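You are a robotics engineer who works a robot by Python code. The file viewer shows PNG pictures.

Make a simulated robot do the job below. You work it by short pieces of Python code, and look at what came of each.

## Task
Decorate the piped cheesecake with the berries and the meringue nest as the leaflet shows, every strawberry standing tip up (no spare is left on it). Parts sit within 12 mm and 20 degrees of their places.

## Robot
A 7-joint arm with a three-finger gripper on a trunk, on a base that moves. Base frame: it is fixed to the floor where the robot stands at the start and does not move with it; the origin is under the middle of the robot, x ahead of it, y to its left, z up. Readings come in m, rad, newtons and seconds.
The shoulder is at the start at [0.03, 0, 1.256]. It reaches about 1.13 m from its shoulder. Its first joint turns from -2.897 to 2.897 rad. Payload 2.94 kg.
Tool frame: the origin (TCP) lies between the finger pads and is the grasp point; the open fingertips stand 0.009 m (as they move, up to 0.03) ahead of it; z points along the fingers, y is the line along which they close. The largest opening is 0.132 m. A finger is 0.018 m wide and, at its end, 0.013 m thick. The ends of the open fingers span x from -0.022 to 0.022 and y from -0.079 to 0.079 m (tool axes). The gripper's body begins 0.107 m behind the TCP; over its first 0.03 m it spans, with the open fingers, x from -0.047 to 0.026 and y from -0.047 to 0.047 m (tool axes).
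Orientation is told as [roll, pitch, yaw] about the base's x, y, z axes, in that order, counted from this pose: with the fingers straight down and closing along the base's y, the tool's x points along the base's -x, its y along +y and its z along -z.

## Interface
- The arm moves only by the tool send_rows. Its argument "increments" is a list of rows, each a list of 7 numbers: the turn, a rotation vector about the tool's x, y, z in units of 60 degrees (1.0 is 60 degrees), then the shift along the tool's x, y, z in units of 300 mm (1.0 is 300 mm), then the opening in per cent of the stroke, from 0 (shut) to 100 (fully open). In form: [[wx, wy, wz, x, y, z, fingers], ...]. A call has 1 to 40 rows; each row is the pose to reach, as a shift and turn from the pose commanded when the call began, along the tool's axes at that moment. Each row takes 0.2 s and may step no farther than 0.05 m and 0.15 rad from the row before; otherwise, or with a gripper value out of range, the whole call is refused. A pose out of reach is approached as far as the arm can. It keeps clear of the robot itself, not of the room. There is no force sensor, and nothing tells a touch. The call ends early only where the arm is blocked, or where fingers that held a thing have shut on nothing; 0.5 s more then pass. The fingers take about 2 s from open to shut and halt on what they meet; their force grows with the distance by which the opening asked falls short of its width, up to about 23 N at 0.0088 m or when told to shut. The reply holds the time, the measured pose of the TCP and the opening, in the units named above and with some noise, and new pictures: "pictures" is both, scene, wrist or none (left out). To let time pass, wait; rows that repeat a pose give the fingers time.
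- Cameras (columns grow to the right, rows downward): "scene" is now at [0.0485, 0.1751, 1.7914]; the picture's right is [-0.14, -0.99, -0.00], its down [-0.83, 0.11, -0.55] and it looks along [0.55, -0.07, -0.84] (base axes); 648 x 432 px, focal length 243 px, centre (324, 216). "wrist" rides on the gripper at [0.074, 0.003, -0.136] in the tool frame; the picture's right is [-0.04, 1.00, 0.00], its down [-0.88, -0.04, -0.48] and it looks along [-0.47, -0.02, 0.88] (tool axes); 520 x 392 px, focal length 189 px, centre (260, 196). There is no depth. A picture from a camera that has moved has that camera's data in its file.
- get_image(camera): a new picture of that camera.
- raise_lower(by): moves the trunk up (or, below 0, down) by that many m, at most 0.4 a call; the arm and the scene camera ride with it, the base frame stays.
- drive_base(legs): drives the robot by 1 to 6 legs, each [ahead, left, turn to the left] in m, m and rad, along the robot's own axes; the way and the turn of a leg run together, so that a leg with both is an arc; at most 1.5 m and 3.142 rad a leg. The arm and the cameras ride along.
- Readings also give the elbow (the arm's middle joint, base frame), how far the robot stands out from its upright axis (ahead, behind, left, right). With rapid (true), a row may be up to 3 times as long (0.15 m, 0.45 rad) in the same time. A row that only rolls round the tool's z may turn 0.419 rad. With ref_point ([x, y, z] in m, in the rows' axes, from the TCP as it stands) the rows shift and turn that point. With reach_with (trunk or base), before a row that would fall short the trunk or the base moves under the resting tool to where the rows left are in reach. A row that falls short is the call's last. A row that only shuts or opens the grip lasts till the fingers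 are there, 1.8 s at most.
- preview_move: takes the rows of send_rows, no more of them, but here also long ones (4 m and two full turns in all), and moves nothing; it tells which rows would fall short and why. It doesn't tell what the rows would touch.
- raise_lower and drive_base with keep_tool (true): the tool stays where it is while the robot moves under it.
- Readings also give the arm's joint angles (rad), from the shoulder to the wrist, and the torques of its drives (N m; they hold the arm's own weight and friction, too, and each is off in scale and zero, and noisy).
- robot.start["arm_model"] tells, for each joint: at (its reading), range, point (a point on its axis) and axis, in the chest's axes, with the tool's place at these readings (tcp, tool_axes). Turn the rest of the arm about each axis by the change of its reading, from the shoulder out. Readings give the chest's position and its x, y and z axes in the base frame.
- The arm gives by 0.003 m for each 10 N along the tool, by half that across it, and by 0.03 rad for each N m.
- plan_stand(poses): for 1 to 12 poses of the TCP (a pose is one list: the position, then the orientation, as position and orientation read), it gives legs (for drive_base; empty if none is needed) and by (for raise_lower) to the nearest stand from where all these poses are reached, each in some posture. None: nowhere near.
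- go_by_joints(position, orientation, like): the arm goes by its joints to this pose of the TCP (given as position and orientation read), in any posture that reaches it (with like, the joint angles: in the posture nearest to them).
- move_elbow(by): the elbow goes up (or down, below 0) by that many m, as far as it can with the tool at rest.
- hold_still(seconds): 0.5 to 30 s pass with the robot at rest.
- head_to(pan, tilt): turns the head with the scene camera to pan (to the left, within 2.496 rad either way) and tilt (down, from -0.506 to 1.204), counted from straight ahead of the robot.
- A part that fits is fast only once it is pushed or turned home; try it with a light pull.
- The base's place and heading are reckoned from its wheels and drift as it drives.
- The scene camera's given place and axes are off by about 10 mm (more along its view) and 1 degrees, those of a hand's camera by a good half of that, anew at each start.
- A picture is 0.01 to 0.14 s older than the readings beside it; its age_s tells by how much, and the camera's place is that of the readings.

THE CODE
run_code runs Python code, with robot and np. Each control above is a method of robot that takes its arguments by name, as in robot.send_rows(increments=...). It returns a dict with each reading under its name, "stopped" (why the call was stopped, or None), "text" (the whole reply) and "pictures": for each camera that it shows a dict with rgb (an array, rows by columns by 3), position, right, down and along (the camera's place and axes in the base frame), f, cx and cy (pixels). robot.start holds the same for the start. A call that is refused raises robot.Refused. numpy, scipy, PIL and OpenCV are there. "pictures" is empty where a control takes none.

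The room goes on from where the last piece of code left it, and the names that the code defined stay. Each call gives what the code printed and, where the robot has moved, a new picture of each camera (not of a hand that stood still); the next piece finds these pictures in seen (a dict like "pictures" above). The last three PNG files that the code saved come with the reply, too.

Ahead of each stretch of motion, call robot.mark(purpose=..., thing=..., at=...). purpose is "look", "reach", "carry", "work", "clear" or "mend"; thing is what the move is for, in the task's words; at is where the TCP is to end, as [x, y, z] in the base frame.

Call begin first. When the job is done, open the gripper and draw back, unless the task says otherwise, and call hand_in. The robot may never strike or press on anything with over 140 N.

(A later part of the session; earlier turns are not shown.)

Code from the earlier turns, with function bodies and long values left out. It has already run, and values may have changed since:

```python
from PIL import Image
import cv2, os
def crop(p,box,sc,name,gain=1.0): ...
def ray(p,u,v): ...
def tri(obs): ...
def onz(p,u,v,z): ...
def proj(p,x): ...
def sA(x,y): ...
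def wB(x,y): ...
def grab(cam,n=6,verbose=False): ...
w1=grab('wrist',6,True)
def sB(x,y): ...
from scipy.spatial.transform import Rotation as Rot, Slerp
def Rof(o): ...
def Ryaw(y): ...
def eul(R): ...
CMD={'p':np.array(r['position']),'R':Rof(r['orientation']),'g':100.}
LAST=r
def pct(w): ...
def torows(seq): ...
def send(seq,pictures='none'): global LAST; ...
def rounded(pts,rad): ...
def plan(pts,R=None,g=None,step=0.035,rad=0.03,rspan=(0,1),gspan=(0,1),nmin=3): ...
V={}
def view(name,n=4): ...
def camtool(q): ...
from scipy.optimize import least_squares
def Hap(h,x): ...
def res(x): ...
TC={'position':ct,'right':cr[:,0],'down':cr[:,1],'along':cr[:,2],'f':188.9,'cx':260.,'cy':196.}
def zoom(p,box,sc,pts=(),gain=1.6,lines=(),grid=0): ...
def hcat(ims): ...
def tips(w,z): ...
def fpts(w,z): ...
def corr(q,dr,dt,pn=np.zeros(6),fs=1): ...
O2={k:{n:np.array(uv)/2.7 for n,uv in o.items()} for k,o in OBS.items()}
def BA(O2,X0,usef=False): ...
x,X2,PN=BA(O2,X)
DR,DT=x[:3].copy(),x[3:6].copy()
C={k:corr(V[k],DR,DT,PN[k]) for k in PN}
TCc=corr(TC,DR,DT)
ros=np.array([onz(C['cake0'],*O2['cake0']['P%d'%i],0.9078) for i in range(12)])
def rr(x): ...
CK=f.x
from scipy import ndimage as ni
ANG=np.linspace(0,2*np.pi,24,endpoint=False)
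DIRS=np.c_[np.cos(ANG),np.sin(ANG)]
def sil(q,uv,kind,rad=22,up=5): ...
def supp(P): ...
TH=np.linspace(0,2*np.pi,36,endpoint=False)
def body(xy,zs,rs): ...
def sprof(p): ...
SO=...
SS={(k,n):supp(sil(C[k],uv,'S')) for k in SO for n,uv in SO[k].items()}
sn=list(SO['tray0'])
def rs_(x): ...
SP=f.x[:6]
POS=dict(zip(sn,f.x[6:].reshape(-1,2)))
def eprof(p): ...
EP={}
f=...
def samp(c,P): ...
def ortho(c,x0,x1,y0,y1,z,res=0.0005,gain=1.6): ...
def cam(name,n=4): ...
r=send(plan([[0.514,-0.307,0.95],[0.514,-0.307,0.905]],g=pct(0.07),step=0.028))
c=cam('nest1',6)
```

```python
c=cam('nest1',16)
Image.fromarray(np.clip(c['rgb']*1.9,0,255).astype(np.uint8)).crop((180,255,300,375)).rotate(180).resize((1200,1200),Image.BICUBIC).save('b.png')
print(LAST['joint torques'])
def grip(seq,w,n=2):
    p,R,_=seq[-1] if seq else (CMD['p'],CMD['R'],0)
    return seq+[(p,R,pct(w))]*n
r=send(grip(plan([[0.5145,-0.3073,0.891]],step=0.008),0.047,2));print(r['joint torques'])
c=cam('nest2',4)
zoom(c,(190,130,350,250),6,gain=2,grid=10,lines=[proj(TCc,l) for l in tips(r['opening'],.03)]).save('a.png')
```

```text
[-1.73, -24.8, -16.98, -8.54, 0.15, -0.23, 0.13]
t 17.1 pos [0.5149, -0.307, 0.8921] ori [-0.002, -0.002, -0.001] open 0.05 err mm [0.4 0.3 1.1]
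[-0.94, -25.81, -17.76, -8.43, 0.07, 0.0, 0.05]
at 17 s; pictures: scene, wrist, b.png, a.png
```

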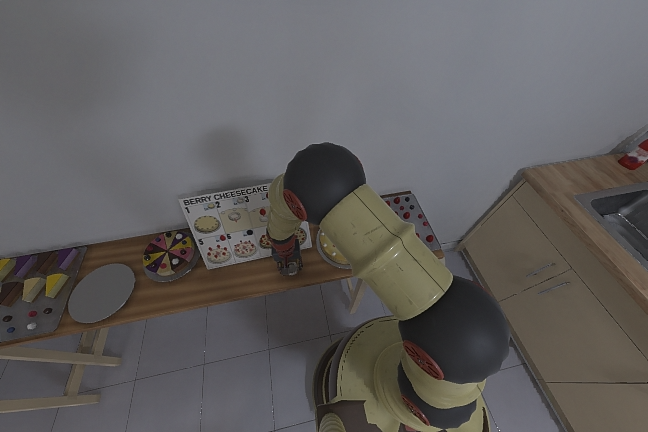

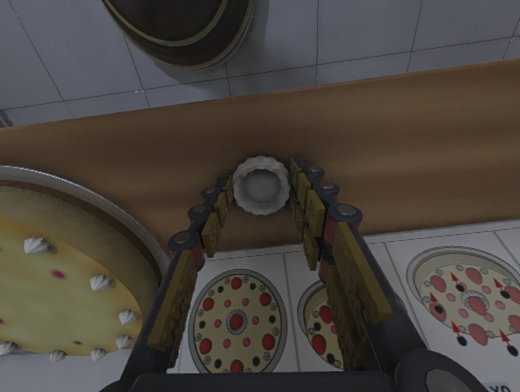

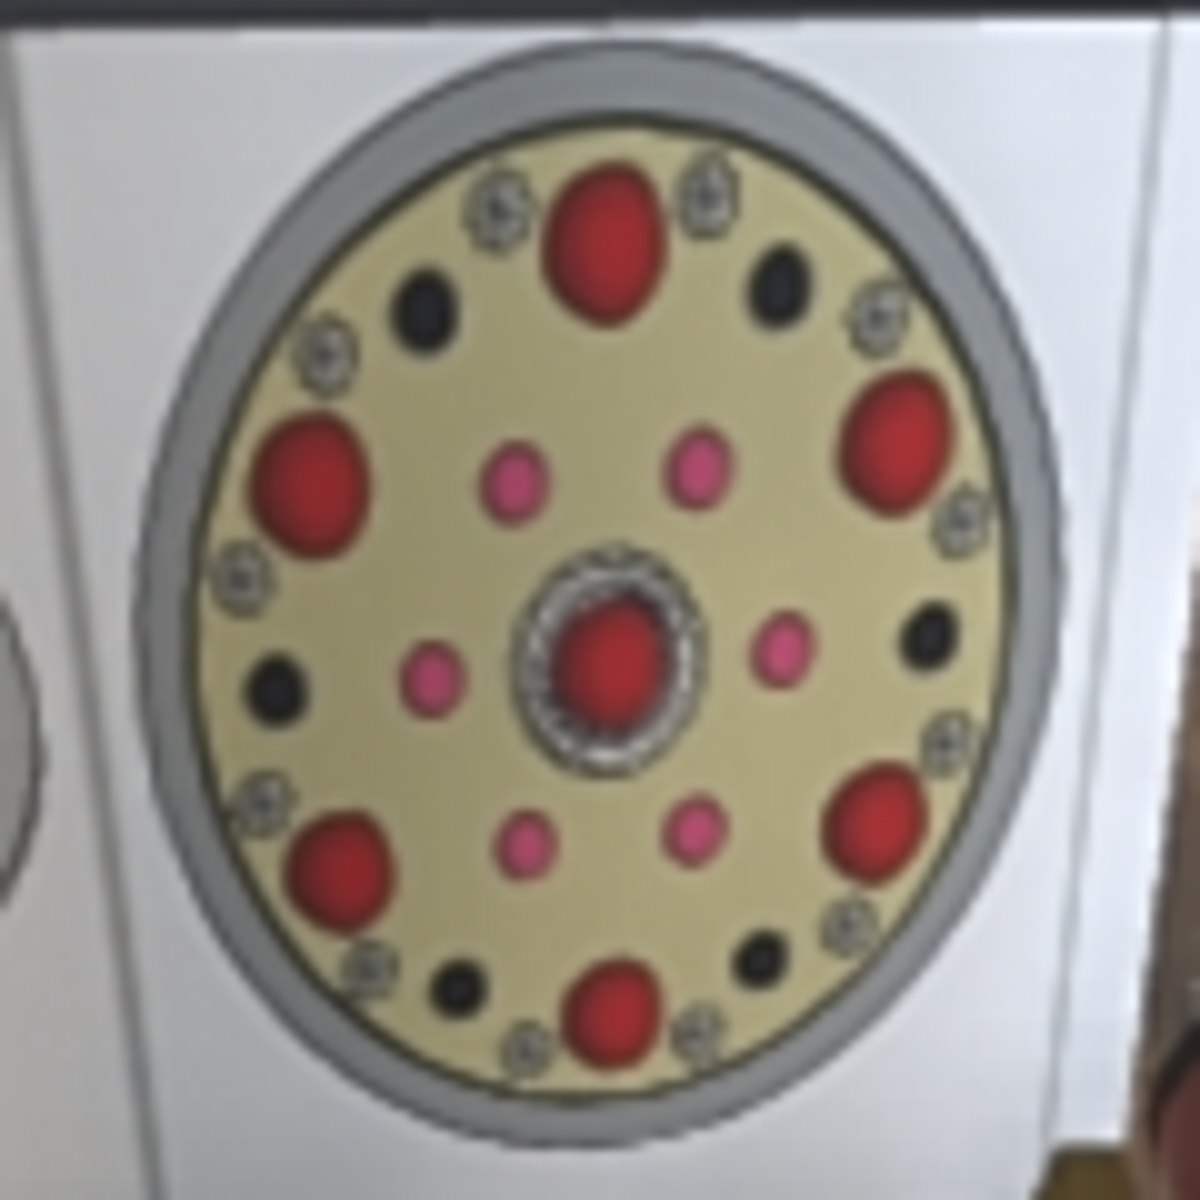

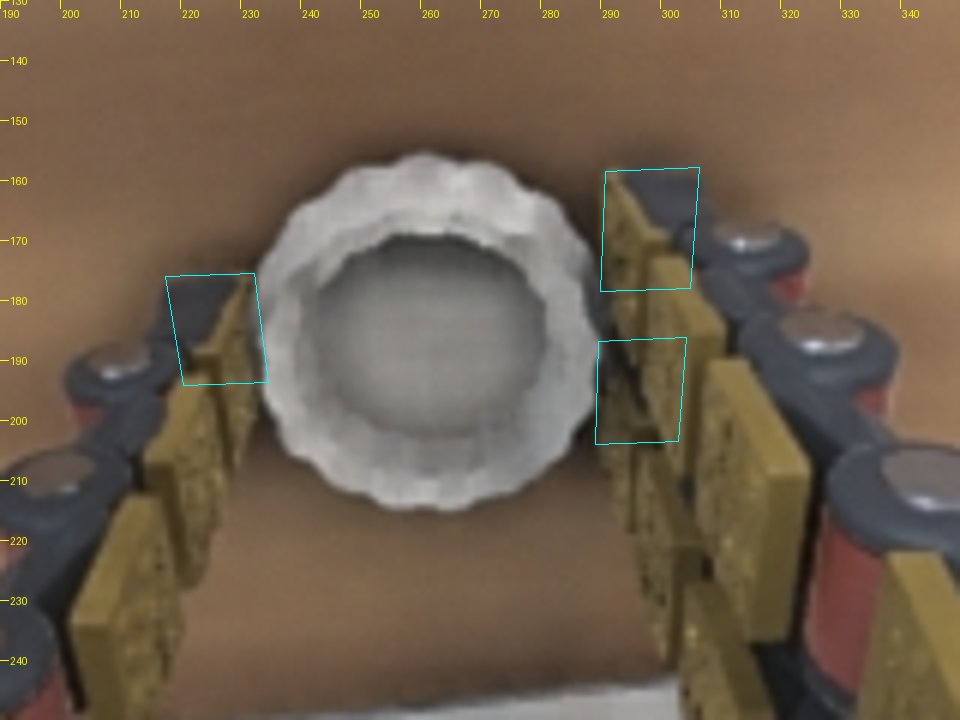

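```python
st={90:(605,243),30:(895,443),-30:(875,824),-90:(612,1014),-150:(340,872),150:(311,485)}
bl={60:(780,287),0:(929,637),-60:(760,959),-120:(459,989),180:(276,690),120:(425,311)}
ra={60:(699,467),0:(783,650),-60:(694,831),-120:(526,845),180:(432,680),120:(515,483)}
ro={75:(707,196),45:(878,317),15:(960,521),-15:(946,743),-45:(849,927),-75:(697,1034),-105:(526,1051),-135:(369,970),-165:(263,804),165:(241,578),135:(326,355),105:(499,211)}
f=least_squares(res,[360,0,608,0,-430,665,0,0,.9,.9,.5]);print(f.x[8:]*CK[2],np.abs(f.fun).max())
def nsil(q,uv,rad,up=4):
    u0,v0=int(uv[0])-rad,int(uv[1])-rad
    a=cv2.resize(q['rgb'][v0:v0+2*rad,u0:u0+2*rad].astype(np.float32),None,fx=up,fy=up,interpolation=cv2.INTER_CUBIC)
    m=a[...,2]/(a[...,0]+1e-3)>0.86;lab,_=ni.label(m);m=lab==lab[rad*up,rad*up]
    vv,uu=np.nonzero(m&~ni.binary_erosion(m));return np.c_[(uu+.5)/up+u0,(vv+.5)/up+v0]
NS={'cake0':supp(nsil(C['cake0'],(428,116),27)),'nest0':supp(nsil(C['nest0'],(273,169),24)),'nest1':supp(nsil(C['nest1'],(262,181),34))}
def rn(x):
    t=np.linspace(0,1,9);return np.concatenate([supp(proj(C[k],body(x[:2],x[2]+x[3]*t,x[4]-x[5]*(2*t-1)**2)))-s for k,s in NS.items()]+[[(x[5]-.002)/.002]])
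f=least_squares(rn,[.514,-.307,.857,.016,.026,.002],x_scale=.001);print('nest',f.x,np.sqrt(np.mean(f.fun**2)))
SS.pop(('cake0','S1'),None)
f=least_squares(rs_,np.r_[SP,np.array([POS[n] for n in sn]).ravel()],x_scale=np.r_[[.001]*5,.1,[.001]*14],loss='soft_l1');print('straw',f.x[:6],np.sqrt(np.mean(f.fun**2)));SP=f.x[:6];POS.update(zip(sn,f.x[6:].reshape(-1,2)));print(np.c_[sprof(SP)].T)
# leaflet's foot (table level), seen from two heights
for z in (.850,.854,.858,.862):
    o=[]
    for k,a,b in [('nest0',(222+3,216.8),(307,206.8)),('nest1',(190+90/8,130+931/8),(190+1000/8,130+838/8)),('cake0',(1030/2.7,452/2.7),(1400/2.7,402/2.7))]:
        A,B=onz(C[k],*a,z),onz(C[k],*b,z);o.append(A[0]+(B[0]-A[0])*(-.31-A[1])/(B[1]-A[1]))
    print(z,np.array(o))
```

```text
[0.0885 0.0896 0.0483] 1.6031710702284272
nest [ 0.5151 -0.3073  0.8587  0.0145  0.0266  0.0021] 0.29508824929398386
straw [0.8599 0.0392 0.0143 0.0091 0.0094 0.6877] 2.7305364578267195
[[0.8599 0.8617 0.8635 0.8653 0.8671 0.8689 0.8689 0.8726 0.8761 0.8796 0.8829 0.8861 0.8889 0.8915 0.8937 0.8956 0.8971 0.8982 0.8989 0.8991]
 [0.0094 0.0112 0.0125 0.0135 0.0141 0.0143 0.0143 0.0141 0.0137 0.013  0.0121 0.0109 0.0096 0.0081 0.0066 0.005  0.0034 0.002  0.0008 0.    ]]
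0.85 [0.5983 0.5998 0.5961]
0.854 [0.5957 0.5963 0.5942]
0.858 [0.593  0.5927 0.5924]
0.862 [0.5903 0.5891 0.5905]
at 17 s; pictures: none, as the robot has not moved
```

```python
cx,cy=CK[:2]
robot.mark(purpose="carry",thing="meringue nest",at=[cx,cy,0.938])
p=CMD['p']
seq=plan([[p[0],p[1],0.985],[cx,cy,0.985],[cx,cy,0.938]],step=0.035,rad=0.035);print(len(seq))
r=send(seq);print(r['joint torques'])
c=cam('nest3',6)
a=CK[3]-np.radians(30)*np.arange(12);ROS=np.c_[cx+CK[2]*np.cos(a),cy+CK[2]*np.sin(a),np.full(12,.9078)]
X2['d4']=onz(C['cake0'],*O2['cake0']['d4'],.9043);DOT=np.array([X2['d%d'%i] for i in (1,2,3,4)])
zoom(c,(110,20,410,310),4,gain=1.7,grid=10,pts=proj(c,np.r_[ROS,DOT])).save('a.png')
```

```text
15
t 20.4 pos [0.6099, -0.5407, 0.9381] ori [-0.002, 0.0, -0.001] open 0.05 err mm [-1.5 -0.2  0.1]
[-1.06, -26.11, -18.65, -9.31, 0.01, -0.16, 0.07]
at 20 s; pictures: scene, wrist, a.png
```

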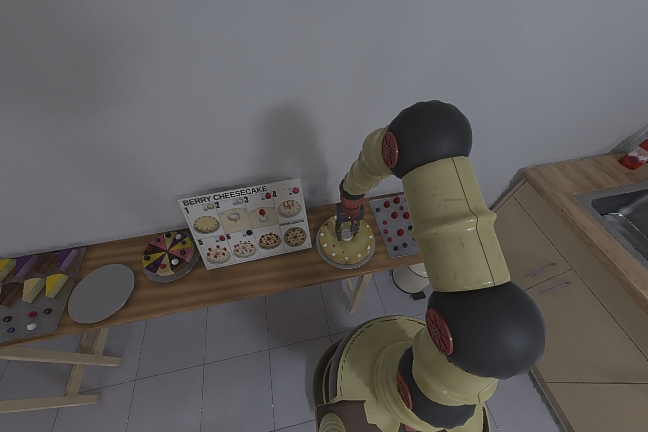

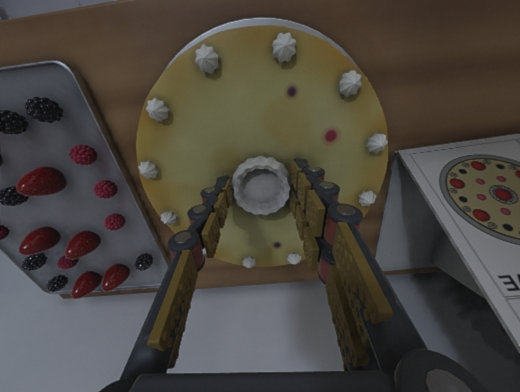

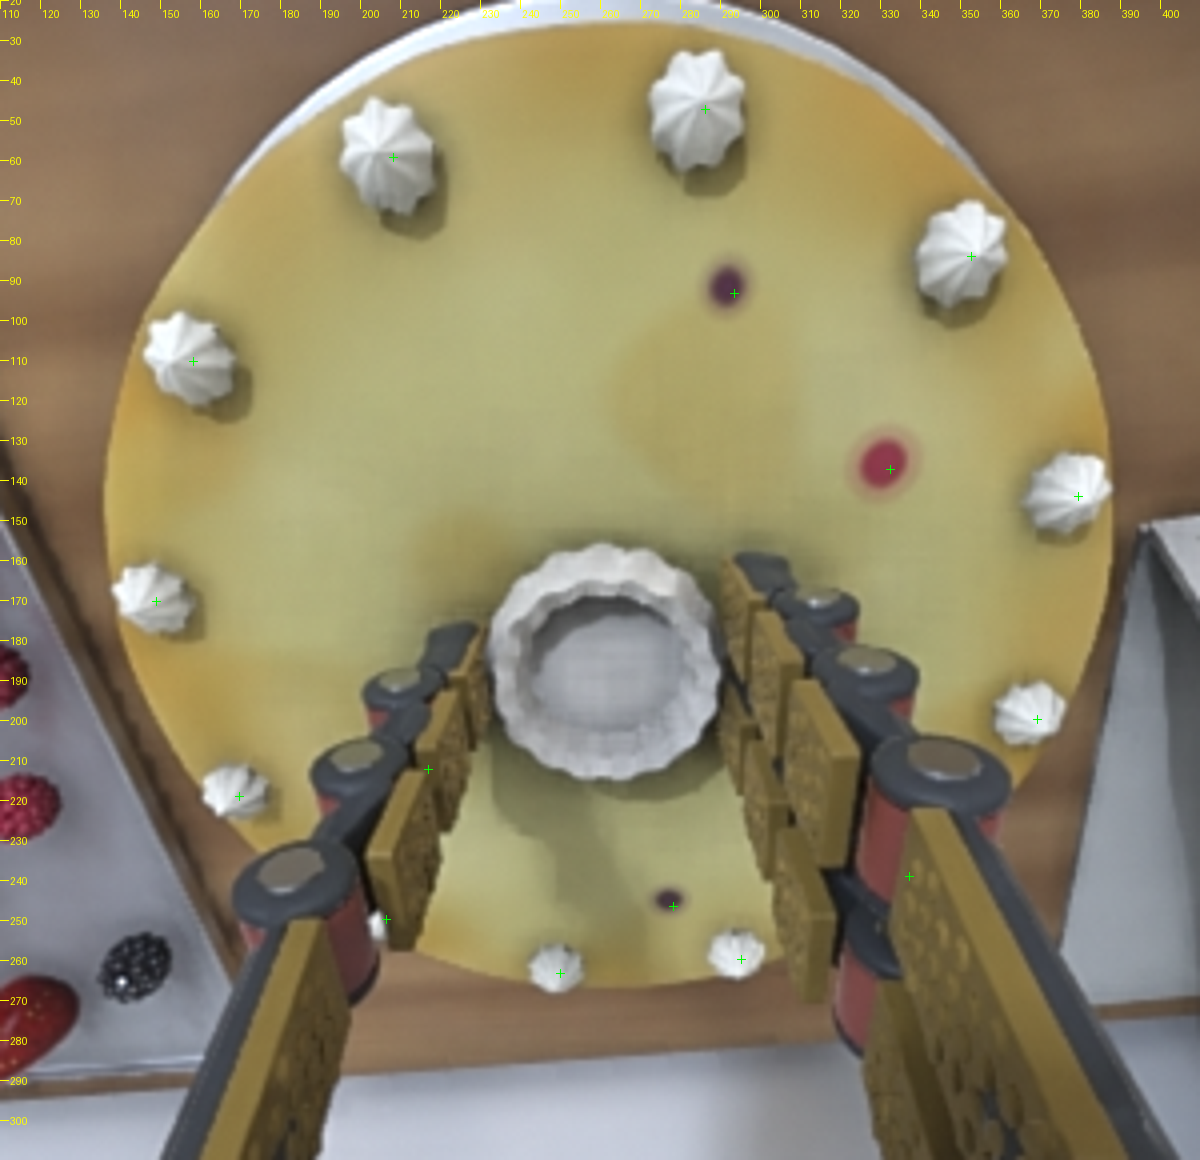

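```python
w1c=corr(w1,DR,DT)
for uv in [(210,217),(240,213.5),(290,209),(322,206.5)]:print('skirting',onz(w1c,*uv,0))
def onx(p,u,v,xx):
    o,d=ray(p,u,v);return o+d*(xx-o[0])/d[0]
for uv,xx in [((216,181),.009),((200.5,193),.01),((187.5,213),.011),((168,243),.012),((324.5,171.5),.023),((339.5,189),.024),((362.5,216),.025)]:print(uv,onx(TCc,*uv,xx))
zoom(w1c,(180,170,400,340),6,grid=10,gain=1.7).save('a.png')
c=C['nest3']
ln=[]
for n in ['S3','S4','S5','S6','S7']:
    P=proj(c,body(POS[n],*sprof(SP)));h=cv2.convexHull(P.astype(np.float32))[:,0];ln.append(np.r_[h,h[:1]])
zoom(c,(0,85,170,310),5,grid=10,gain=2,lines=ln).save('b.png')
print('rosette tips',[tri([(c,*a),(C['nest0'],*b)]) for a,b in [((110+378/4,20+146/4),(488/7,165+168/7)),((110+699/4,20+101/4),(750/7,165+140/7))]])
```

```text
skirting [ 0.8734 -1.5416  0.    ]
skirting [ 0.8511 -1.2918  0.    ]
skirting [ 0.8275 -0.8879  0.    ]
skirting [ 0.8164 -0.6353 -0.    ]
(216, 181) [ 0.009  -0.0371  0.0196]
(200.5, 193) [ 0.01   -0.0434 -0.0029]
(187.5, 213) [ 0.011  -0.0432 -0.0299]
(168, 243) [ 0.012  -0.043  -0.0561]
(324.5, 171.5) [ 0.023   0.0427 -0.0034]
(339.5, 189) [ 0.024   0.0424 -0.0314]
(362.5, 216) [ 0.025   0.042  -0.0579]
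rosette tips [(array([ 0.515 , -0.5758,  0.9109]), [0.0015497202512077116, 0.001549720251207729]), (array([ 0.5115, -0.5242,  0.9106]), [0.0015849107608563381, 0.0015849107608563227])]
at 20 s; pictures: a.png, b.png
```

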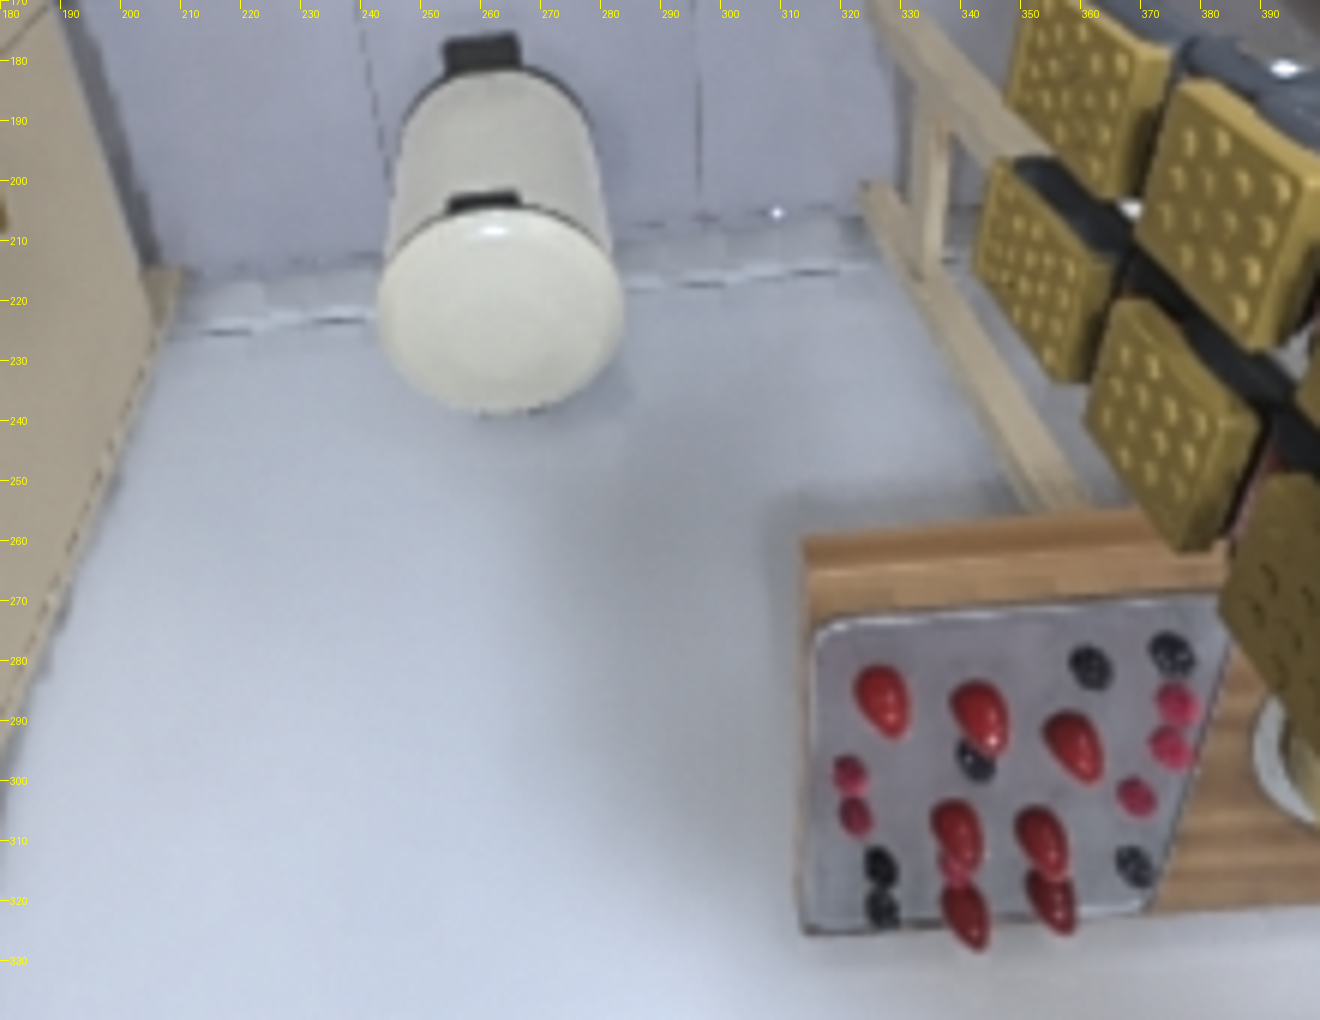

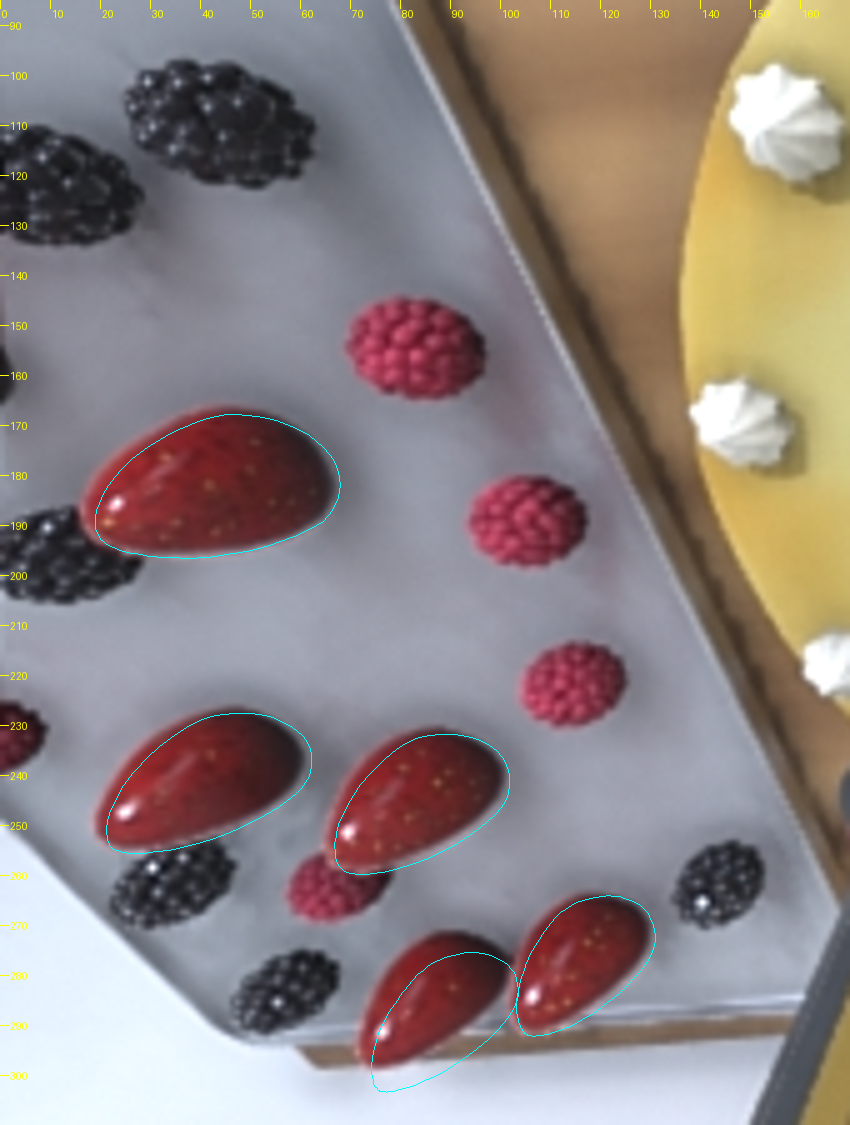

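```python
POS['S6']=onz(C['tray0'],260.1,242.5,.876)[:2]+(POS['S7']-onz(C['tray0'],284.1,236.6,.876)[:2]);print(POS['S6'])
for z in (.858,.862,.866,.87):
    o=[]
    for k,a,b in [('tray0',(170+927/6,85+150/6),(170+890/6,85+900/6)),('cake0',(20+897/6,110+150/6),(20+1130/6,110+850/6)),('nest3',(430/5,85+100/5),(800/5,85+840/5))]:
        A,B=onz(C[k],*a,z),onz(C[k],*b,z);o.append(A[1]+(B[1]-A[1])*(.62-A[0])/(B[0]-A[0]))
    print(z,np.array(o))
TR=np.array([onz(C['tray0'],170+a/6,85+b/6,.866) for a,b in [(62,167),(928,68),(880,957),(303,1003)]]);print(TR)
ZT,ZC=0.860,0.9042
def cloud(kind,xy,z0):
    if kind=='S':zs,rs=sprof(SP);zs=zs-SP[0];rs=rs*1.04
    elif kind=='B':zs,rs=eprof([.012,.012,.011])
    elif kind=='R':zs,rs=eprof([.011,.011,.0103])
    elif kind=='N':zs=np.linspace(0,.016,6);rs=np.full(6,.0262)
    elif kind=='P':zs=np.linspace(0,.012,7);rs=np.array([.0085,.0085,.0075,.006,.004,.002,0])
    return body(xy,z0+zs,rs)
RIM=np.concatenate([np.linspace(TR[i],TR[(i+1)%4],120) for i in range(4)]);RIM[:,2]=.867
LE=np.concatenate([np.linspace([.602,-.398,.858],[.756,-.38,1.118],60)+np.array([-.1,1,0])*d for d in (0,.02,.04,.06,.08)])
yy,zz=np.meshgrid(np.arange(-1,-.4,.01),np.arange(.86,1.25,.01));WALL=np.c_[.849-(yy.ravel()+.905)*.09,yy.ravel(),zz.ravel()]
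def boxd(P,lo,hi):
    d=np.maximum(np.array(lo)-P,P-np.array(hi));return (np.linalg.norm(np.maximum(d,0),axis=1)+np.minimum(d.max(1),0)).min()
def Rt(yaw,tilt=0):return Rof([0,-tilt,yaw])
def tcp_of(tip,R):return np.array(tip)-R[:,2]*.030
def clear(tip,R,w,P):
    P=P[np.linalg.norm(P[:,:2]-tip[:2],axis=1)<.07]
    if len(P)==0:return .03
    Q=(P-tip)@R;h=w/2
    return min(boxd(Q,(-.009,-h-.013,-1),(.009,-h,0)),boxd(Q,(-.022,h,-1),(.022,h+.013,0)),boxd(Q,(-.011,-h-.019,-1),(.011,-h,-.022)),boxd(Q,(-.024,h,-1),(.024,h+.019,-.022)))
BIG=np.r_[LE,WALL]
def clearbig(tip,R):
    Q=(BIG-tcp_of(tip,R))@R
    return min(boxd(Q,(-.05,-.052,-.32),(.05,.052,-.1)),boxd(Q,(0,-.045,-.19),(.105,.045,-.11)),boxd(Q,(-.026,-.042,-.11),(.026,.042,.03)))
A0=(CK[3]-np.radians(15))%np.radians(30);print('A0',np.degrees(A0))
GOAL={'s0':np.array([cx,cy])}
for i in range(6):
    for pre,rad,off in [('s',.0885,0),('b',.091,30),('r',.0478,30)]:
        a=A0+np.radians(60*i+off);GOAL[pre+str(i+1)]=np.array([cx+rad*np.cos(a),cy+rad*np.sin(a)])
FIX=np.concatenate([cloud('P',p[:2],ZC) for p in ROS]+[cloud('N',(cx,cy),ZC),cloud('S',(cx,cy),ZC+.005)])
WID={'S':.029,'R':.020,'B':.022};HT={'S':.006,'R':.005,'B':.007}
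YS=np.arange(-120,121,10)
print('   ',' '.join('%4d'%y for y in YS))
for pre,others in [('r','r'),('s','rs'),('b','rsb')]:
    K=pre.upper()
    for i in range(1,7):
        n=pre+str(i);P=np.concatenate([FIX]+[cloud(m[0].upper(),GOAL[m],ZC) for m in GOAL if m[0] in others and m not in (n,'s0')]);tip=np.r_[GOAL[n],ZC+HT[K]]
        print(n,'',' '.join('%3d%s'%(1000*clear(tip,Rt(np.radians(y)),WID[K]+.009,P),'*' if clearbig(tip,Rt(np.radians(y)))<.025 else ' ') for y in YS))
for K,others in [('R','RSB'),('S','SB'),('B','B')]:
    for n in [m for m in POS if m[0]==K]:
        P=np.concatenate([RIM]+[cloud(m[0],POS[m],ZT) for m in POS if m[0] in others and m!=n]);tip=np.r_[POS[n],ZT+HT[K]]
        print(n,'',' '.join('%3d%s'%(1000*clear(tip,Rt(np.radians(y)),WID[K]+.012,P),'*' if clearbig(tip,Rt(np.radians(y)))<.025 else ' ') for y in YS))
```

```text
[ 0.7817 -0.8127]
0.858 [-0.6939 -0.6995 -0.7052]
0.862 [-0.6951 -0.6976 -0.7018]
0.866 [-0.6963 -0.6956 -0.6984]
0.87 [-0.6975 -0.6937 -0.695 ]
[[ 0.5209 -0.9249  0.866 ]
 [ 0.5081 -0.7043  0.866 ]
 [ 0.8014 -0.6872  0.866 ]
 [ 0.8158 -0.9051  0.866 ]]
A0 4.312351592815198
    -120 -110 -100  -90  -80  -70  -60  -50  -40  -30  -20  -10    0   10   20   30   40   50   60   70   80   90  100  110  120
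r1    7    3    0   -2   -4   -5   -5   -5   -5   -4   -1    0    4    6    2    2    1   -1   -5   -4   -6   -4   -6   -6   -6 
r2   -5   -4   -1    2    2    3    7    3    0   -2   -4   -5   -5   -5   -5   -4   -1    0    4    6    2    2    1   -1   -5 
r3   -6   -6   -6   -5   -5   -5   -5   -4   -1    2    2    3    7    3    0   -2   -4   -5   -5   -5   -5   -4   -1    0    4 
r4   -5   -4   -6   -4   -6   -6   -6   -6   -6   -5   -5   -5   -5   -4   -1    2    2    3    7    3    0   -2   -4   -5   -5 
r5    4    6    2    2    1   -1   -5   -4   -6   -4   -6   -6   -6   -6   -6   -5   -5   -5   -5   -4   -1    2    2    3    7 
r6   -5   -5   -5   -4   -1    0    4    6    2    2    1   -1   -5   -4   -6   -4   -6   -6   -6   -6   -6   -5   -5   -5   -5 
s1   -3*  -2    0    3    2    0   -2   -4   -4   -6   -5   -5   -5   -5   -5   -4   -2    0    1    4    4    3    3    5    4 
s2   -6*  -5*  -5*  -5*  -6*  -4   -3   -2*   0*   3*   2*   0*  -2*  -4*  -4*  -6*  -5*  -5*  -5*  -5   -5   -4   -2*   0    1 
s3    4    1    0   -2   -5   -5   -6   -5   -5   -5   -6   -4   -3   -2    0    3    2    0   -2   -4   -4   -6   -5   -5   -5 
s4    1    4    4    3    3    5    4    1    0   -2   -5   -5   -6   -5   -5   -5   -6   -4   -3   -2    0    3    2    0   -2 
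s5   -5   -5   -5   -4   -2    0    1    4    4    3    3    5    4    1    0   -2   -5   -5   -6   -5   -5   -5   -6   -4   -3 
s6   -2   -4   -4   -6   -5   -5   -5   -5   -5   -4   -2    0    1    4    4    3    3    5    4    1    0   -2   -5   -5   -6 
b1   -3*  -4*  -5*  -3*  -1*   0*   3    2    0   -2   -3   -5   -4   -3   -3   -3   -3   -5   -5   -3   -1   -2   -1    2    4 
b2   -3*  -5   -4   -3   -3*  -3*  -3*  -4*  -5*  -3*  -1*   0*   3*   2*   0*  -2*  -3   -5   -4   -3   -3   -3   -3*  -5*  -5*
b3    4    4    1   -1   -2   -1   -3   -5   -4   -3   -3   -3   -3   -4   -5   -3   -1    0    3    2    0   -2   -3   -5   -4 
b4   -5   -3   -1   -2   -1    2    4    4    1   -1   -2   -1   -3   -5   -4   -3   -3   -3   -3   -4   -5   -3   -1    0    3 
b5   -4   -3   -3   -3   -3   -5   -5   -3   -1   -2   -1    2    4    4    1   -1   -2   -1   -3   -5   -4   -3   -3   -3   -3 
b6    3    2    0   -2   -3   -5   -4   -3   -3   -3   -3   -5   -5   -3   -1   -2   -1    2    4    4    1   -1   -2   -1   -3 
R1   -3   -3    0    0    0   -2   -2   -4   -3   -2   -2   -2   -2   -2   -2   -2   -2   -2   -2   -2   -2    0    0    0    0 
R2   -1    1    0    0   -2   -2   -2   -2   -2   -2   -2   -2   -2   -2   -2   -2   -2   -2   -3   -3   -2   -2    0    0   -1 
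R3    6    6    7    6    6    3    0   -1   -2   -2   -1    0    2    1   -1   -1   -2   -2   -1    1    4    6    4    0    0 
R4   -2   -2   -2   -2   -2    0   -2   -2   -2   -2   -2   -2   -1   -1   -2   -2   -2   -2   -2   -1    0   -2   -2   -2   -2 
R5   -2   -2   -2   -1    2    2    1    0   -2   -2   -2   -2   -2   -2   -2   -2   -2   -2   -2   -2    0    1   -2   -2   -2 
R6   -4*  -4*  -4   -2   -1   -1   -2   -4   -4   -3   -1    2    3    4    5    5    1   -2   -3   -3   -2   -2   -1   -1   -2*
S1   -1    0    2    7   12    9    4    1    2    0   -1   -1   -1   -1   -1   -1    0    2    6   10   12   11    6    1   -1 
S2   -1   -2    0    2    2    1   -1   -2    0    4    6    6    5    6   11   16   16   14    8    4    1    2    2    1    2 
S3    3    8   13   14   14   13   15   11   11   12   11   10    7    8    8    7    8   10    9   11   14   14   13    9    6 
S4   12    9    7    9   12    8    3    0   -1    0    2    2    2    0   -1    0    3    8   12   13   16   17   16   13   12 
S5   11    8    8   12   13   13   12    8    5    2    2    2    2    2    5   10   16   21   23   18   14   12   12    8    3 
S6   -1*  -1*  -1*  -1*  -1*  -1*  -1*  -1*  -1*  -1*  -1*  -1*   1*   2*   2*   1*  -1*  -1*  -1*  -1*  -1*  -1*  -1*  -1*  -1*
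S7    0*   0*   1*   3*   3*   0*   0*   0*   0*   1*   5*   3*   2*   2*   2*   1*   3*   4*   2*   4*   4*   4*   4*   4*   4*
B1   -1    2    3    4    4    3    2    0    0    0    0    0    0    0    0    0    0    0    0    0    0    3    2    0    0 
B2   10   10   10   10   10   10    7    3    0   -3   -4   -2    0    0    0   -1   -3   -4   -1    2    5    9    9    6    4 
B3   30   30   30   30   30   30   30   30   30   30   30   30   30   30   30   30   30   30   30   30   30   30   30   30   30 
B4    0*   2*   5*   1    0    0*   0*   0*   0*   0*   0*   0    0    0    0    0*   0*   0*   0*   0*   0*   0    2    5*   1*
B5    0*   0*   4    5    6    5    2    0    0    4    8    8    9    9    8    8   10   12   10    6    5    5    6    5    5*
B6    0*   0*   0*   0*   0*   0*   0*   0*   0*   0*   0*   0*   4*   8*  11*   6*   3*   0*   0*   0*   0*   0*   0*   0*   0*
at 20 s; pictures: none, as the robot has not moved
```

```python
NX=np.array([.5151,-.3073])
def circ(c,xy,z,r):
    P=proj(c,body(xy,np.array([z]),np.array([r])));return np.r_[P,P[:1]]
def zc(c,box,sc,lines=()):
    q=dict(c);a=c['rgb'][box[1]:box[3],box[0]:box[2]];lo,hi=np.percentile(a[...,1],25),a.max();q['rgb']=np.clip((c['rgb']-lo)/(hi-lo),0,1)*255
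    return zoom(q,box,sc,gain=1,grid=10,lines=lines)
L=lambda c:[circ(c,NX,.863,.017),circ(c,NX,.873,.018)]
hcat([zc(C['cake0'],(400,88,458,142),12,L(C['cake0'])),zc(C['nest1'],(228,148,296,214),10,L(C['nest1']))]).save('a.png')
hcat([zc(C['cake0'],(400,88,458,142),12),zc(C['nest3'],(228,152,296,218),10)]).save('b.png')
import itertools
YS=np.arange(-125,126,5)
def table(xy,z,w,fixed,others,tilt=0):
    tip=np.r_[xy,z];Rs=[Rt(np.radians(y),tilt) for y in YS]
    base=np.array([min(clear(tip,R,w,fixed),(clearbig(tip,R)-.010)) for R in Rs])
    return base,{m:np.array([clear(tip,R,w,P) for R in Rs]) for m,P in others.items()}
def cl(T,present):
    b,o=T;return np.min([b]+[o[m] for m in present if m in o],0)
def bestorder(T,placing,ymax=125):
    out=[];ok=np.abs(YS)<=ymax
    for perm in itertools.permutations(T):
        v=[np.where(ok,cl(T[n],perm[:i] if placing else perm[i+1:]),-1) for i,n in enumerate(perm)]
        m=[min(a.max(),.009) for a in v];out.append((sum(np.exp(-np.array(m)/.003)),perm,v))
    out.sort(key=lambda t:t[0]);_,perm,v=out[0]
    print([(n,int(YS[a.argmax()]),round(a.max()*1000,1)) for n,a in zip(perm,v)])
for pre,prev in [('r',''),('s','r'),('b','rs')]:
    K=pre.upper();ns=[pre+str(i) for i in range(1,7)]
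    fx=np.concatenate([FIX]+[cloud(m[0].upper(),GOAL[m],ZC) for m in GOAL if m[0] in prev and m!='s0'])
    for h in (.006,.008,.011):
        T={n:table(GOAL[n],ZC+h,WID[K]+.008,fx,{m:cloud(K,GOAL[m],ZC) for m in ns if m!=n}) for n in ns};print(h,end=' ');bestorder(T,True)
for K,later in [('R','SB'),('S','B'),('B','')]:
    ns=[m for m in POS if m[0]==K and m!='S4']
    fx=np.concatenate([RIM]+[cloud(m[0],POS[m],ZT) for m in POS if m[0] in later and m!='S4'])
    for h in (.006,.008,.011):
        T={n:table(POS[n],ZT+h,WID[K]+.010,fx,{m:cloud(K,POS[m],ZT) for m in ns if m!=n}) for n in ns};print(h,end=' ');bestorder(T,False)
```

```text
0.006 [('r4', 50, np.float64(9.9)), ('r3', -5, np.float64(9.6)), ('r2', -65, np.float64(9.6)), ('r5', -105, np.float64(9.7)), ('r6', -45, np.float64(9.7)), ('r1', -120, np.float64(7.2))]
0.008 [('r4', 50, np.float64(9.9)), ('r3', -5, np.float64(9.6)), ('r2', -65, np.float64(9.6)), ('r5', -105, np.float64(9.7)), ('r6', -45, np.float64(9.7)), ('r1', -120, np.float64(7.2))]
0.011 [('r4', 50, np.float64(9.9)), ('r3', -5, np.float64(9.6)), ('r2', -65, np.float64(9.6)), ('r5', -105, np.float64(9.7)), ('r6', -45, np.float64(9.7)), ('r1', -120, np.float64(7.2))]
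0.006 [('s1', 75, np.float64(5.9)), ('s2', -25, np.float64(4.2)), ('s3', -125, np.float64(5.5)), ('s5', -45, np.float64(5.9)), ('s6', 15, np.float64(5.9)), ('s4', -105, np.float64(5.9))]
0.008 [('s1', 75, np.float64(6.6)), ('s2', -25, np.float64(5.5)), ('s4', -105, np.float64(6.6)), ('s6', 15, np.float64(6.6)), ('s3', -125, np.float64(6.5)), ('s5', -45, np.float64(6.6))]
0.011 [('s1', 70, np.float64(7.4)), ('s3', 35, np.float64(7.2)), ('s6', 10, np.float64(7.4)), ('s4', -110, np.float64(7.4)), ('s5', -50, np.float64(7.4)), ('s2', -25, np.float64(7.2))]
0.006 [('b1', 125, np.float64(4.9)), ('b2', 0, np.float64(2.3)), ('b3', -115, np.float64(4.9)), ('b4', -55, np.float64(4.9)), ('b5', 5, np.float64(4.9)), ('b6', 65, np.float64(4.9))]
0.008 [('b1', 125, np.float64(4.9)), ('b2', 0, np.float64(3.3)), ('b3', -115, np.float64(4.9)), ('b4', -55, np.float64(4.9)), ('b6', 65, np.float64(4.9)), ('b5', 5, np.float64(4.9))]
0.011 [('b1', -55, np.float64(4.9)), ('b2', 10, np.float64(4.7)), ('b3', -115, np.float64(4.9)), ('b4', -55, np.float64(4.9)), ('b5', 5, np.float64(4.9)), ('b6', -115, np.float64(4.9))]
0.006 [('R2', -110, np.float64(1.8)), ('R1', -105, np.float64(7.1)), ('R3', 110, np.float64(15.7)), ('R4', -70, np.float64(0.8)), ('R5', -70, np.float64(5.5)), ('R6', 40, np.float64(11.7))]
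0.008 [('R2', -110, np.float64(2.1)), ('R1', -105, np.float64(7.2)), ('R3', 110, np.float64(15.7)), ('R4', -70, np.float64(1.3)), ('R5', -70, np.float64(5.5)), ('R6', 40, np.float64(12.4))]
0.011 [('R2', -5, np.float64(4.0)), ('R1', -105, np.float64(7.7)), ('R3', 110, np.float64(16.2)), ('R4', -5, np.float64(4.0)), ('R5', -70, np.float64(6.8)), ('R6', 45, np.float64(13.3))]
0.006 [('S1', 85, np.float64(13.4)), ('S2', 35, np.float64(18.3)), ('S3', -40, np.float64(25.8)), ('S5', 35, np.float64(36.1)), ('S6', 5, np.float64(-1.4)), ('S7', 5, np.float64(6.6))]
0.008 [('S1', 85, np.float64(13.4)), ('S2', 35, np.float64(19.2)), ('S3', -40, np.float64(25.8)), ('S5', 35, np.float64(36.6)), ('S6', 5, np.float64(-1.4)), ('S7', 5, np.float64(6.6))]
0.011 [('S1', 85, np.float64(14.0)), ('S2', 35, np.float64(19.3)), ('S3', -40, np.float64(25.8)), ('S5', 35, np.float64(36.6)), ('S6', 5, np.float64(-1.4)), ('S7', 5, np.float64(6.6))]
0.006 [('B2', -85, np.float64(12.1)), ('B1', -125, np.float64(6.6)), ('B4', 110, np.float64(5.7)), ('B3', -125, np.float64(30.0)), ('B5', 50, np.float64(13.3)), ('B6', 5, np.float64(0.0))]
0.008 [('B2', -85, np.float64(12.2)), ('B1', -125, np.float64(6.7)), ('B3', -125, np.float64(30.0)), ('B4', 110, np.float64(5.8)), ('B5', 50, np.float64(13.3)), ('B6', 5, np.float64(0.0))]
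0.011 [('B2', -85, np.float64(12.8)), ('B1', -125, np.float64(7.7)), ('B3', -125, np.float64(30.0)), ('B5', 50, np.float64(13.8)), ('B6', 5, np.float64(0.0)), ('B4', 110, np.float64(6.9))]
at 20 s; pictures: a.png, b.png
```

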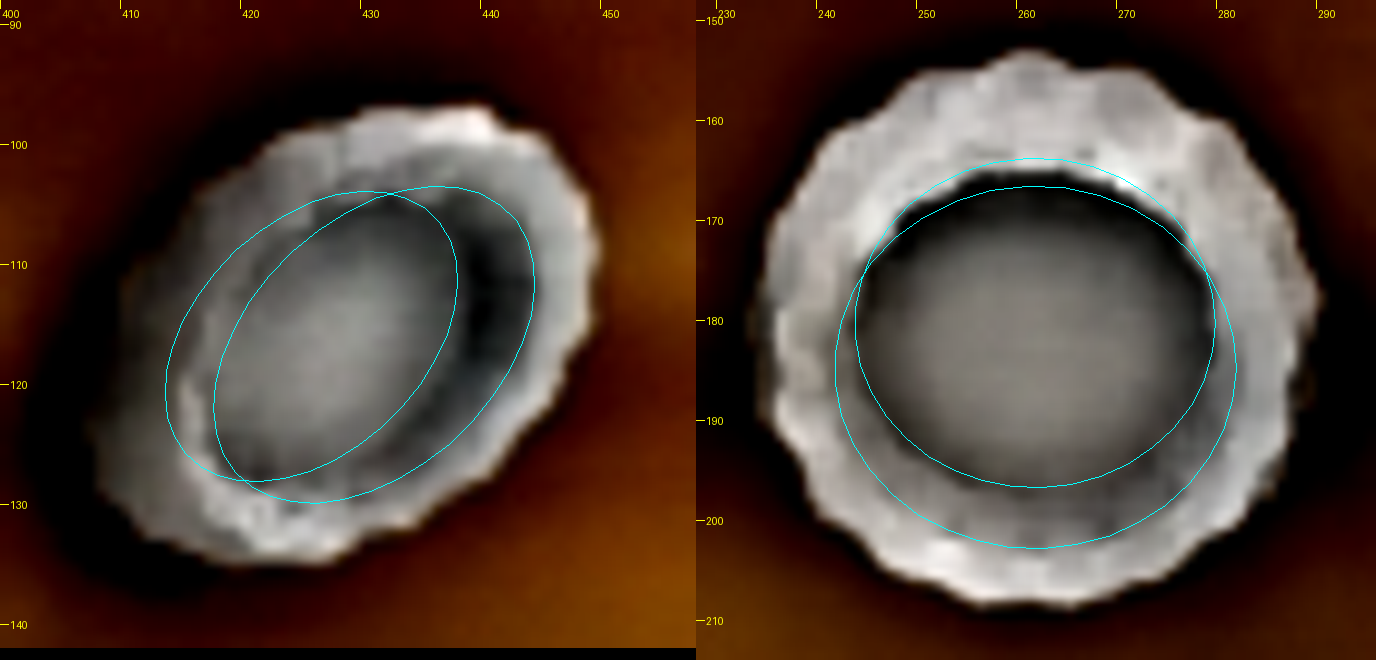

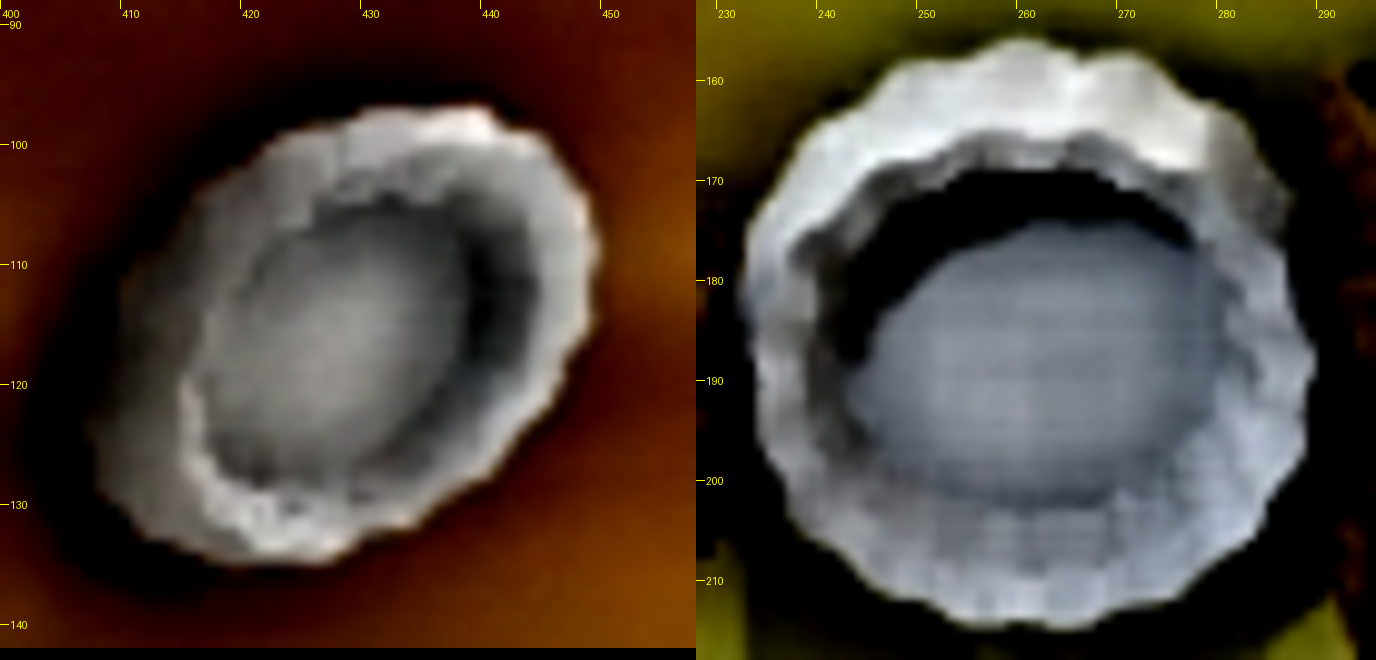

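```python
ON={}  # things on the cake: name -> (kind, xy, z0)
def world(skip=()):
    return np.concatenate([RIM]+[cloud('P',p[:2],ZC) for p in ROS]+[cloud(*ON[n]) for n in ON if n not in skip]+[cloud(n[0],POS[n],ZT) for n in POS if n not in skip]+[body((cx,cy),np.full(8,ZC),np.linspace(.075,.111,8))])
def tipnow():return CMD['p']+CMD['R'][:,2]*.03
def hop(tip,R,w=None,zt=0.985,step=0.042):
    a=tipnow();tip=np.array(tip,float)
    za=zt if a[1]>-.67 else zt-.025;zb=zt if tip[1]>-.67 else zt-.025
    pa=CMD['p']+[0,0,za-a[2]];pe=tcp_of(tip,R);pb=pe+[0,0,zb-tip[2]]
    l=[za-a[2],np.linalg.norm(pb-pa),zb-tip[2]];L=sum(l)-.025
    span=(max(l[0]-.025,0)/L,1-max(l[2]-.025,0)/L)
    return plan([pa,pb,pe],R=R,g=None if w is None else pct(w),step=step,rad=0.035,rspan=span,gspan=(span[0],.7))
def check(seq,skip=(),held=None,wheld=None):
    P=world(skip);o=[];prev=(CMD['p'],CMD['R'],CMD['g'])
    for s in seq:
        m=1;mb=1
        for t in (.33,.66,1):
            p=prev[0]+(s[0]-prev[0])*t;R=prev[1]@Rot.from_rotvec(Rot.from_matrix(prev[1].T@s[1]).as_rotvec()*t).as_matrix();tip=p+R[:,2]*.03
            m=min(m,clear(tip,R,wheld or s[2]*.00132,P));mb=min(mb,clearbig(tip,R))
            if held:
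                d=np.c_[np.linalg.norm(P[:,:2]-tip[:2],axis=1)-held[0],tip[2]-held[1]-P[:,2]][P[:,2]!=ZC];m=min(m,np.linalg.norm(np.maximum(d,0),axis=1).min())
        o.append((m,mb));prev=s
    o=np.array(o)*1000;print('rows',len(seq),'clear',o[:,0].astype(int),'big',int(o[:,1].min()));return o[:,0].min()
def model(kind,xy,z0):
    if kind=='S':zs,rs=sprof(SP);zs=zs-ZT
    elif kind=='N':t=np.linspace(0,1,9);zs,rs=.0007+.0145*t,.0266-.0021*(2*t-1)**2
    else:zs,rs=eprof(EP[kind]);zs=zs-ZT
    return body(xy,z0+zs,rs)
def contour(c,kind,xy,z0,n=48):
    h=cv2.convexHull(proj(c,model(kind,xy,z0)).astype(np.float32))[:,0];h=np.r_[h,h[:1]]
    s=np.r_[0,np.cumsum(np.linalg.norm(np.diff(h,axis=0),axis=1))];t=np.linspace(0,s[-1],n,endpoint=False)
    P=np.c_[np.interp(t,s,h[:,0]),np.interp(t,s,h[:,1])];T=np.roll(P,-1,0)-np.roll(P,1,0);N=np.c_[T[:,1],-T[:,0]];N/=np.linalg.norm(N,axis=1)[:,None]
    return P,N*np.sign(((P-P.mean(0))*N).sum())
def locate(c,kind,xy0,z0,span=.007):
    G=np.log(c['rgb'][...,1]+25.);xy0=np.array(xy0,float)
    for sp,st_ in [(span,.001),(.0012,.0002)]:
        P,N=contour(c,kind,xy0,z0);X0=np.r_[xy0,z0+.013];u0=proj(c,X0);best=(-1e9,)
        for dx in np.arange(-sp,sp+1e-9,st_):
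            for dy in np.arange(-sp,sp+1e-9,st_):
                Q=P+proj(c,X0+[dx,dy,0])-u0;g=lambda A:ni.map_coordinates(G,[A[:,1]-.5,A[:,0]-.5],order=1,mode='nearest')
                sc=np.clip(g(Q+N)-g(Q-N),-.1,.6).mean()
                if sc>best[0]:best=(sc,dx,dy)
        xy0=xy0+best[1:]
    return xy0,best[0]
def show(c,name='a.png',box=(170,100,350,260),sc=6,extra=()):
    ln=[proj(TCc,l) for l in tips(c['open'],.03)]
    for k,xy,z0 in [(n[0],POS[n],ZT) for n in POS]+list(ON.values())+list(extra):
        if (np.r_[xy,z0]-c['position'])@c['along']>.06:
            P,_=contour(c,k,xy,z0);ln.append(np.r_[P,P[:1]])
    zoom(c,box,sc,gain=1.8,grid=10,lines=ln).save(name)
ON['N']=('N',np.array([cx,cy]),ZC)
def release(w):
    robot.mark(purpose="clear",thing=HELD,at=[float(v) for v in CMD['p']])
    return send([(CMD['p'],CMD['R'],pct(w))])
NAME={'S':'strawberry','R':'raspberry','B':'blackberry'}
def approach(n,yaw,h,w,hover,tilt=0):
    R=Rt(np.radians(yaw),np.radians(tilt));seq=hop(np.r_[POS[n],ZT+hover],R,w);check(seq)
    robot.mark(purpose="reach",thing=NAME[n[0]],at=[float(v) for v in tcp_of(np.r_[POS[n],ZT+h],R)])
    r=send(seq);c=cam('h'+n);xy,sc=locate(c,n[0],POS[n],ZT);print(n,'seen',xy,'shift mm',(xy-POS[n])*1000,'score',round(sc,2));POS[n]=xy;show(c);return c
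HELD='meringue nest'
release(0.064)
c=approach('S4',-80,.014,.042,.044)
```

```text
t 21.4 pos [0.6107, -0.54, 0.9382] ori [-0.004, 0.0, -0.001] open 0.0636 err mm [-0.7  0.5  0.2]
rows 17 clear [ 5  5  9 27 49 59 58 58 57 66 68 64 58 41 27 19 17] big 88
t 26.0 pos [0.6954, -0.8319, 0.9356] ori [0.0, 0.003, -1.396] open 0.0415 err mm [ 0.1 -1.4  1.6]
S4 seen [ 0.6937 -0.8283] shift mm [-1.6  2.2] score 0.52
at 26 s; pictures: scene, wrist, a.png
```

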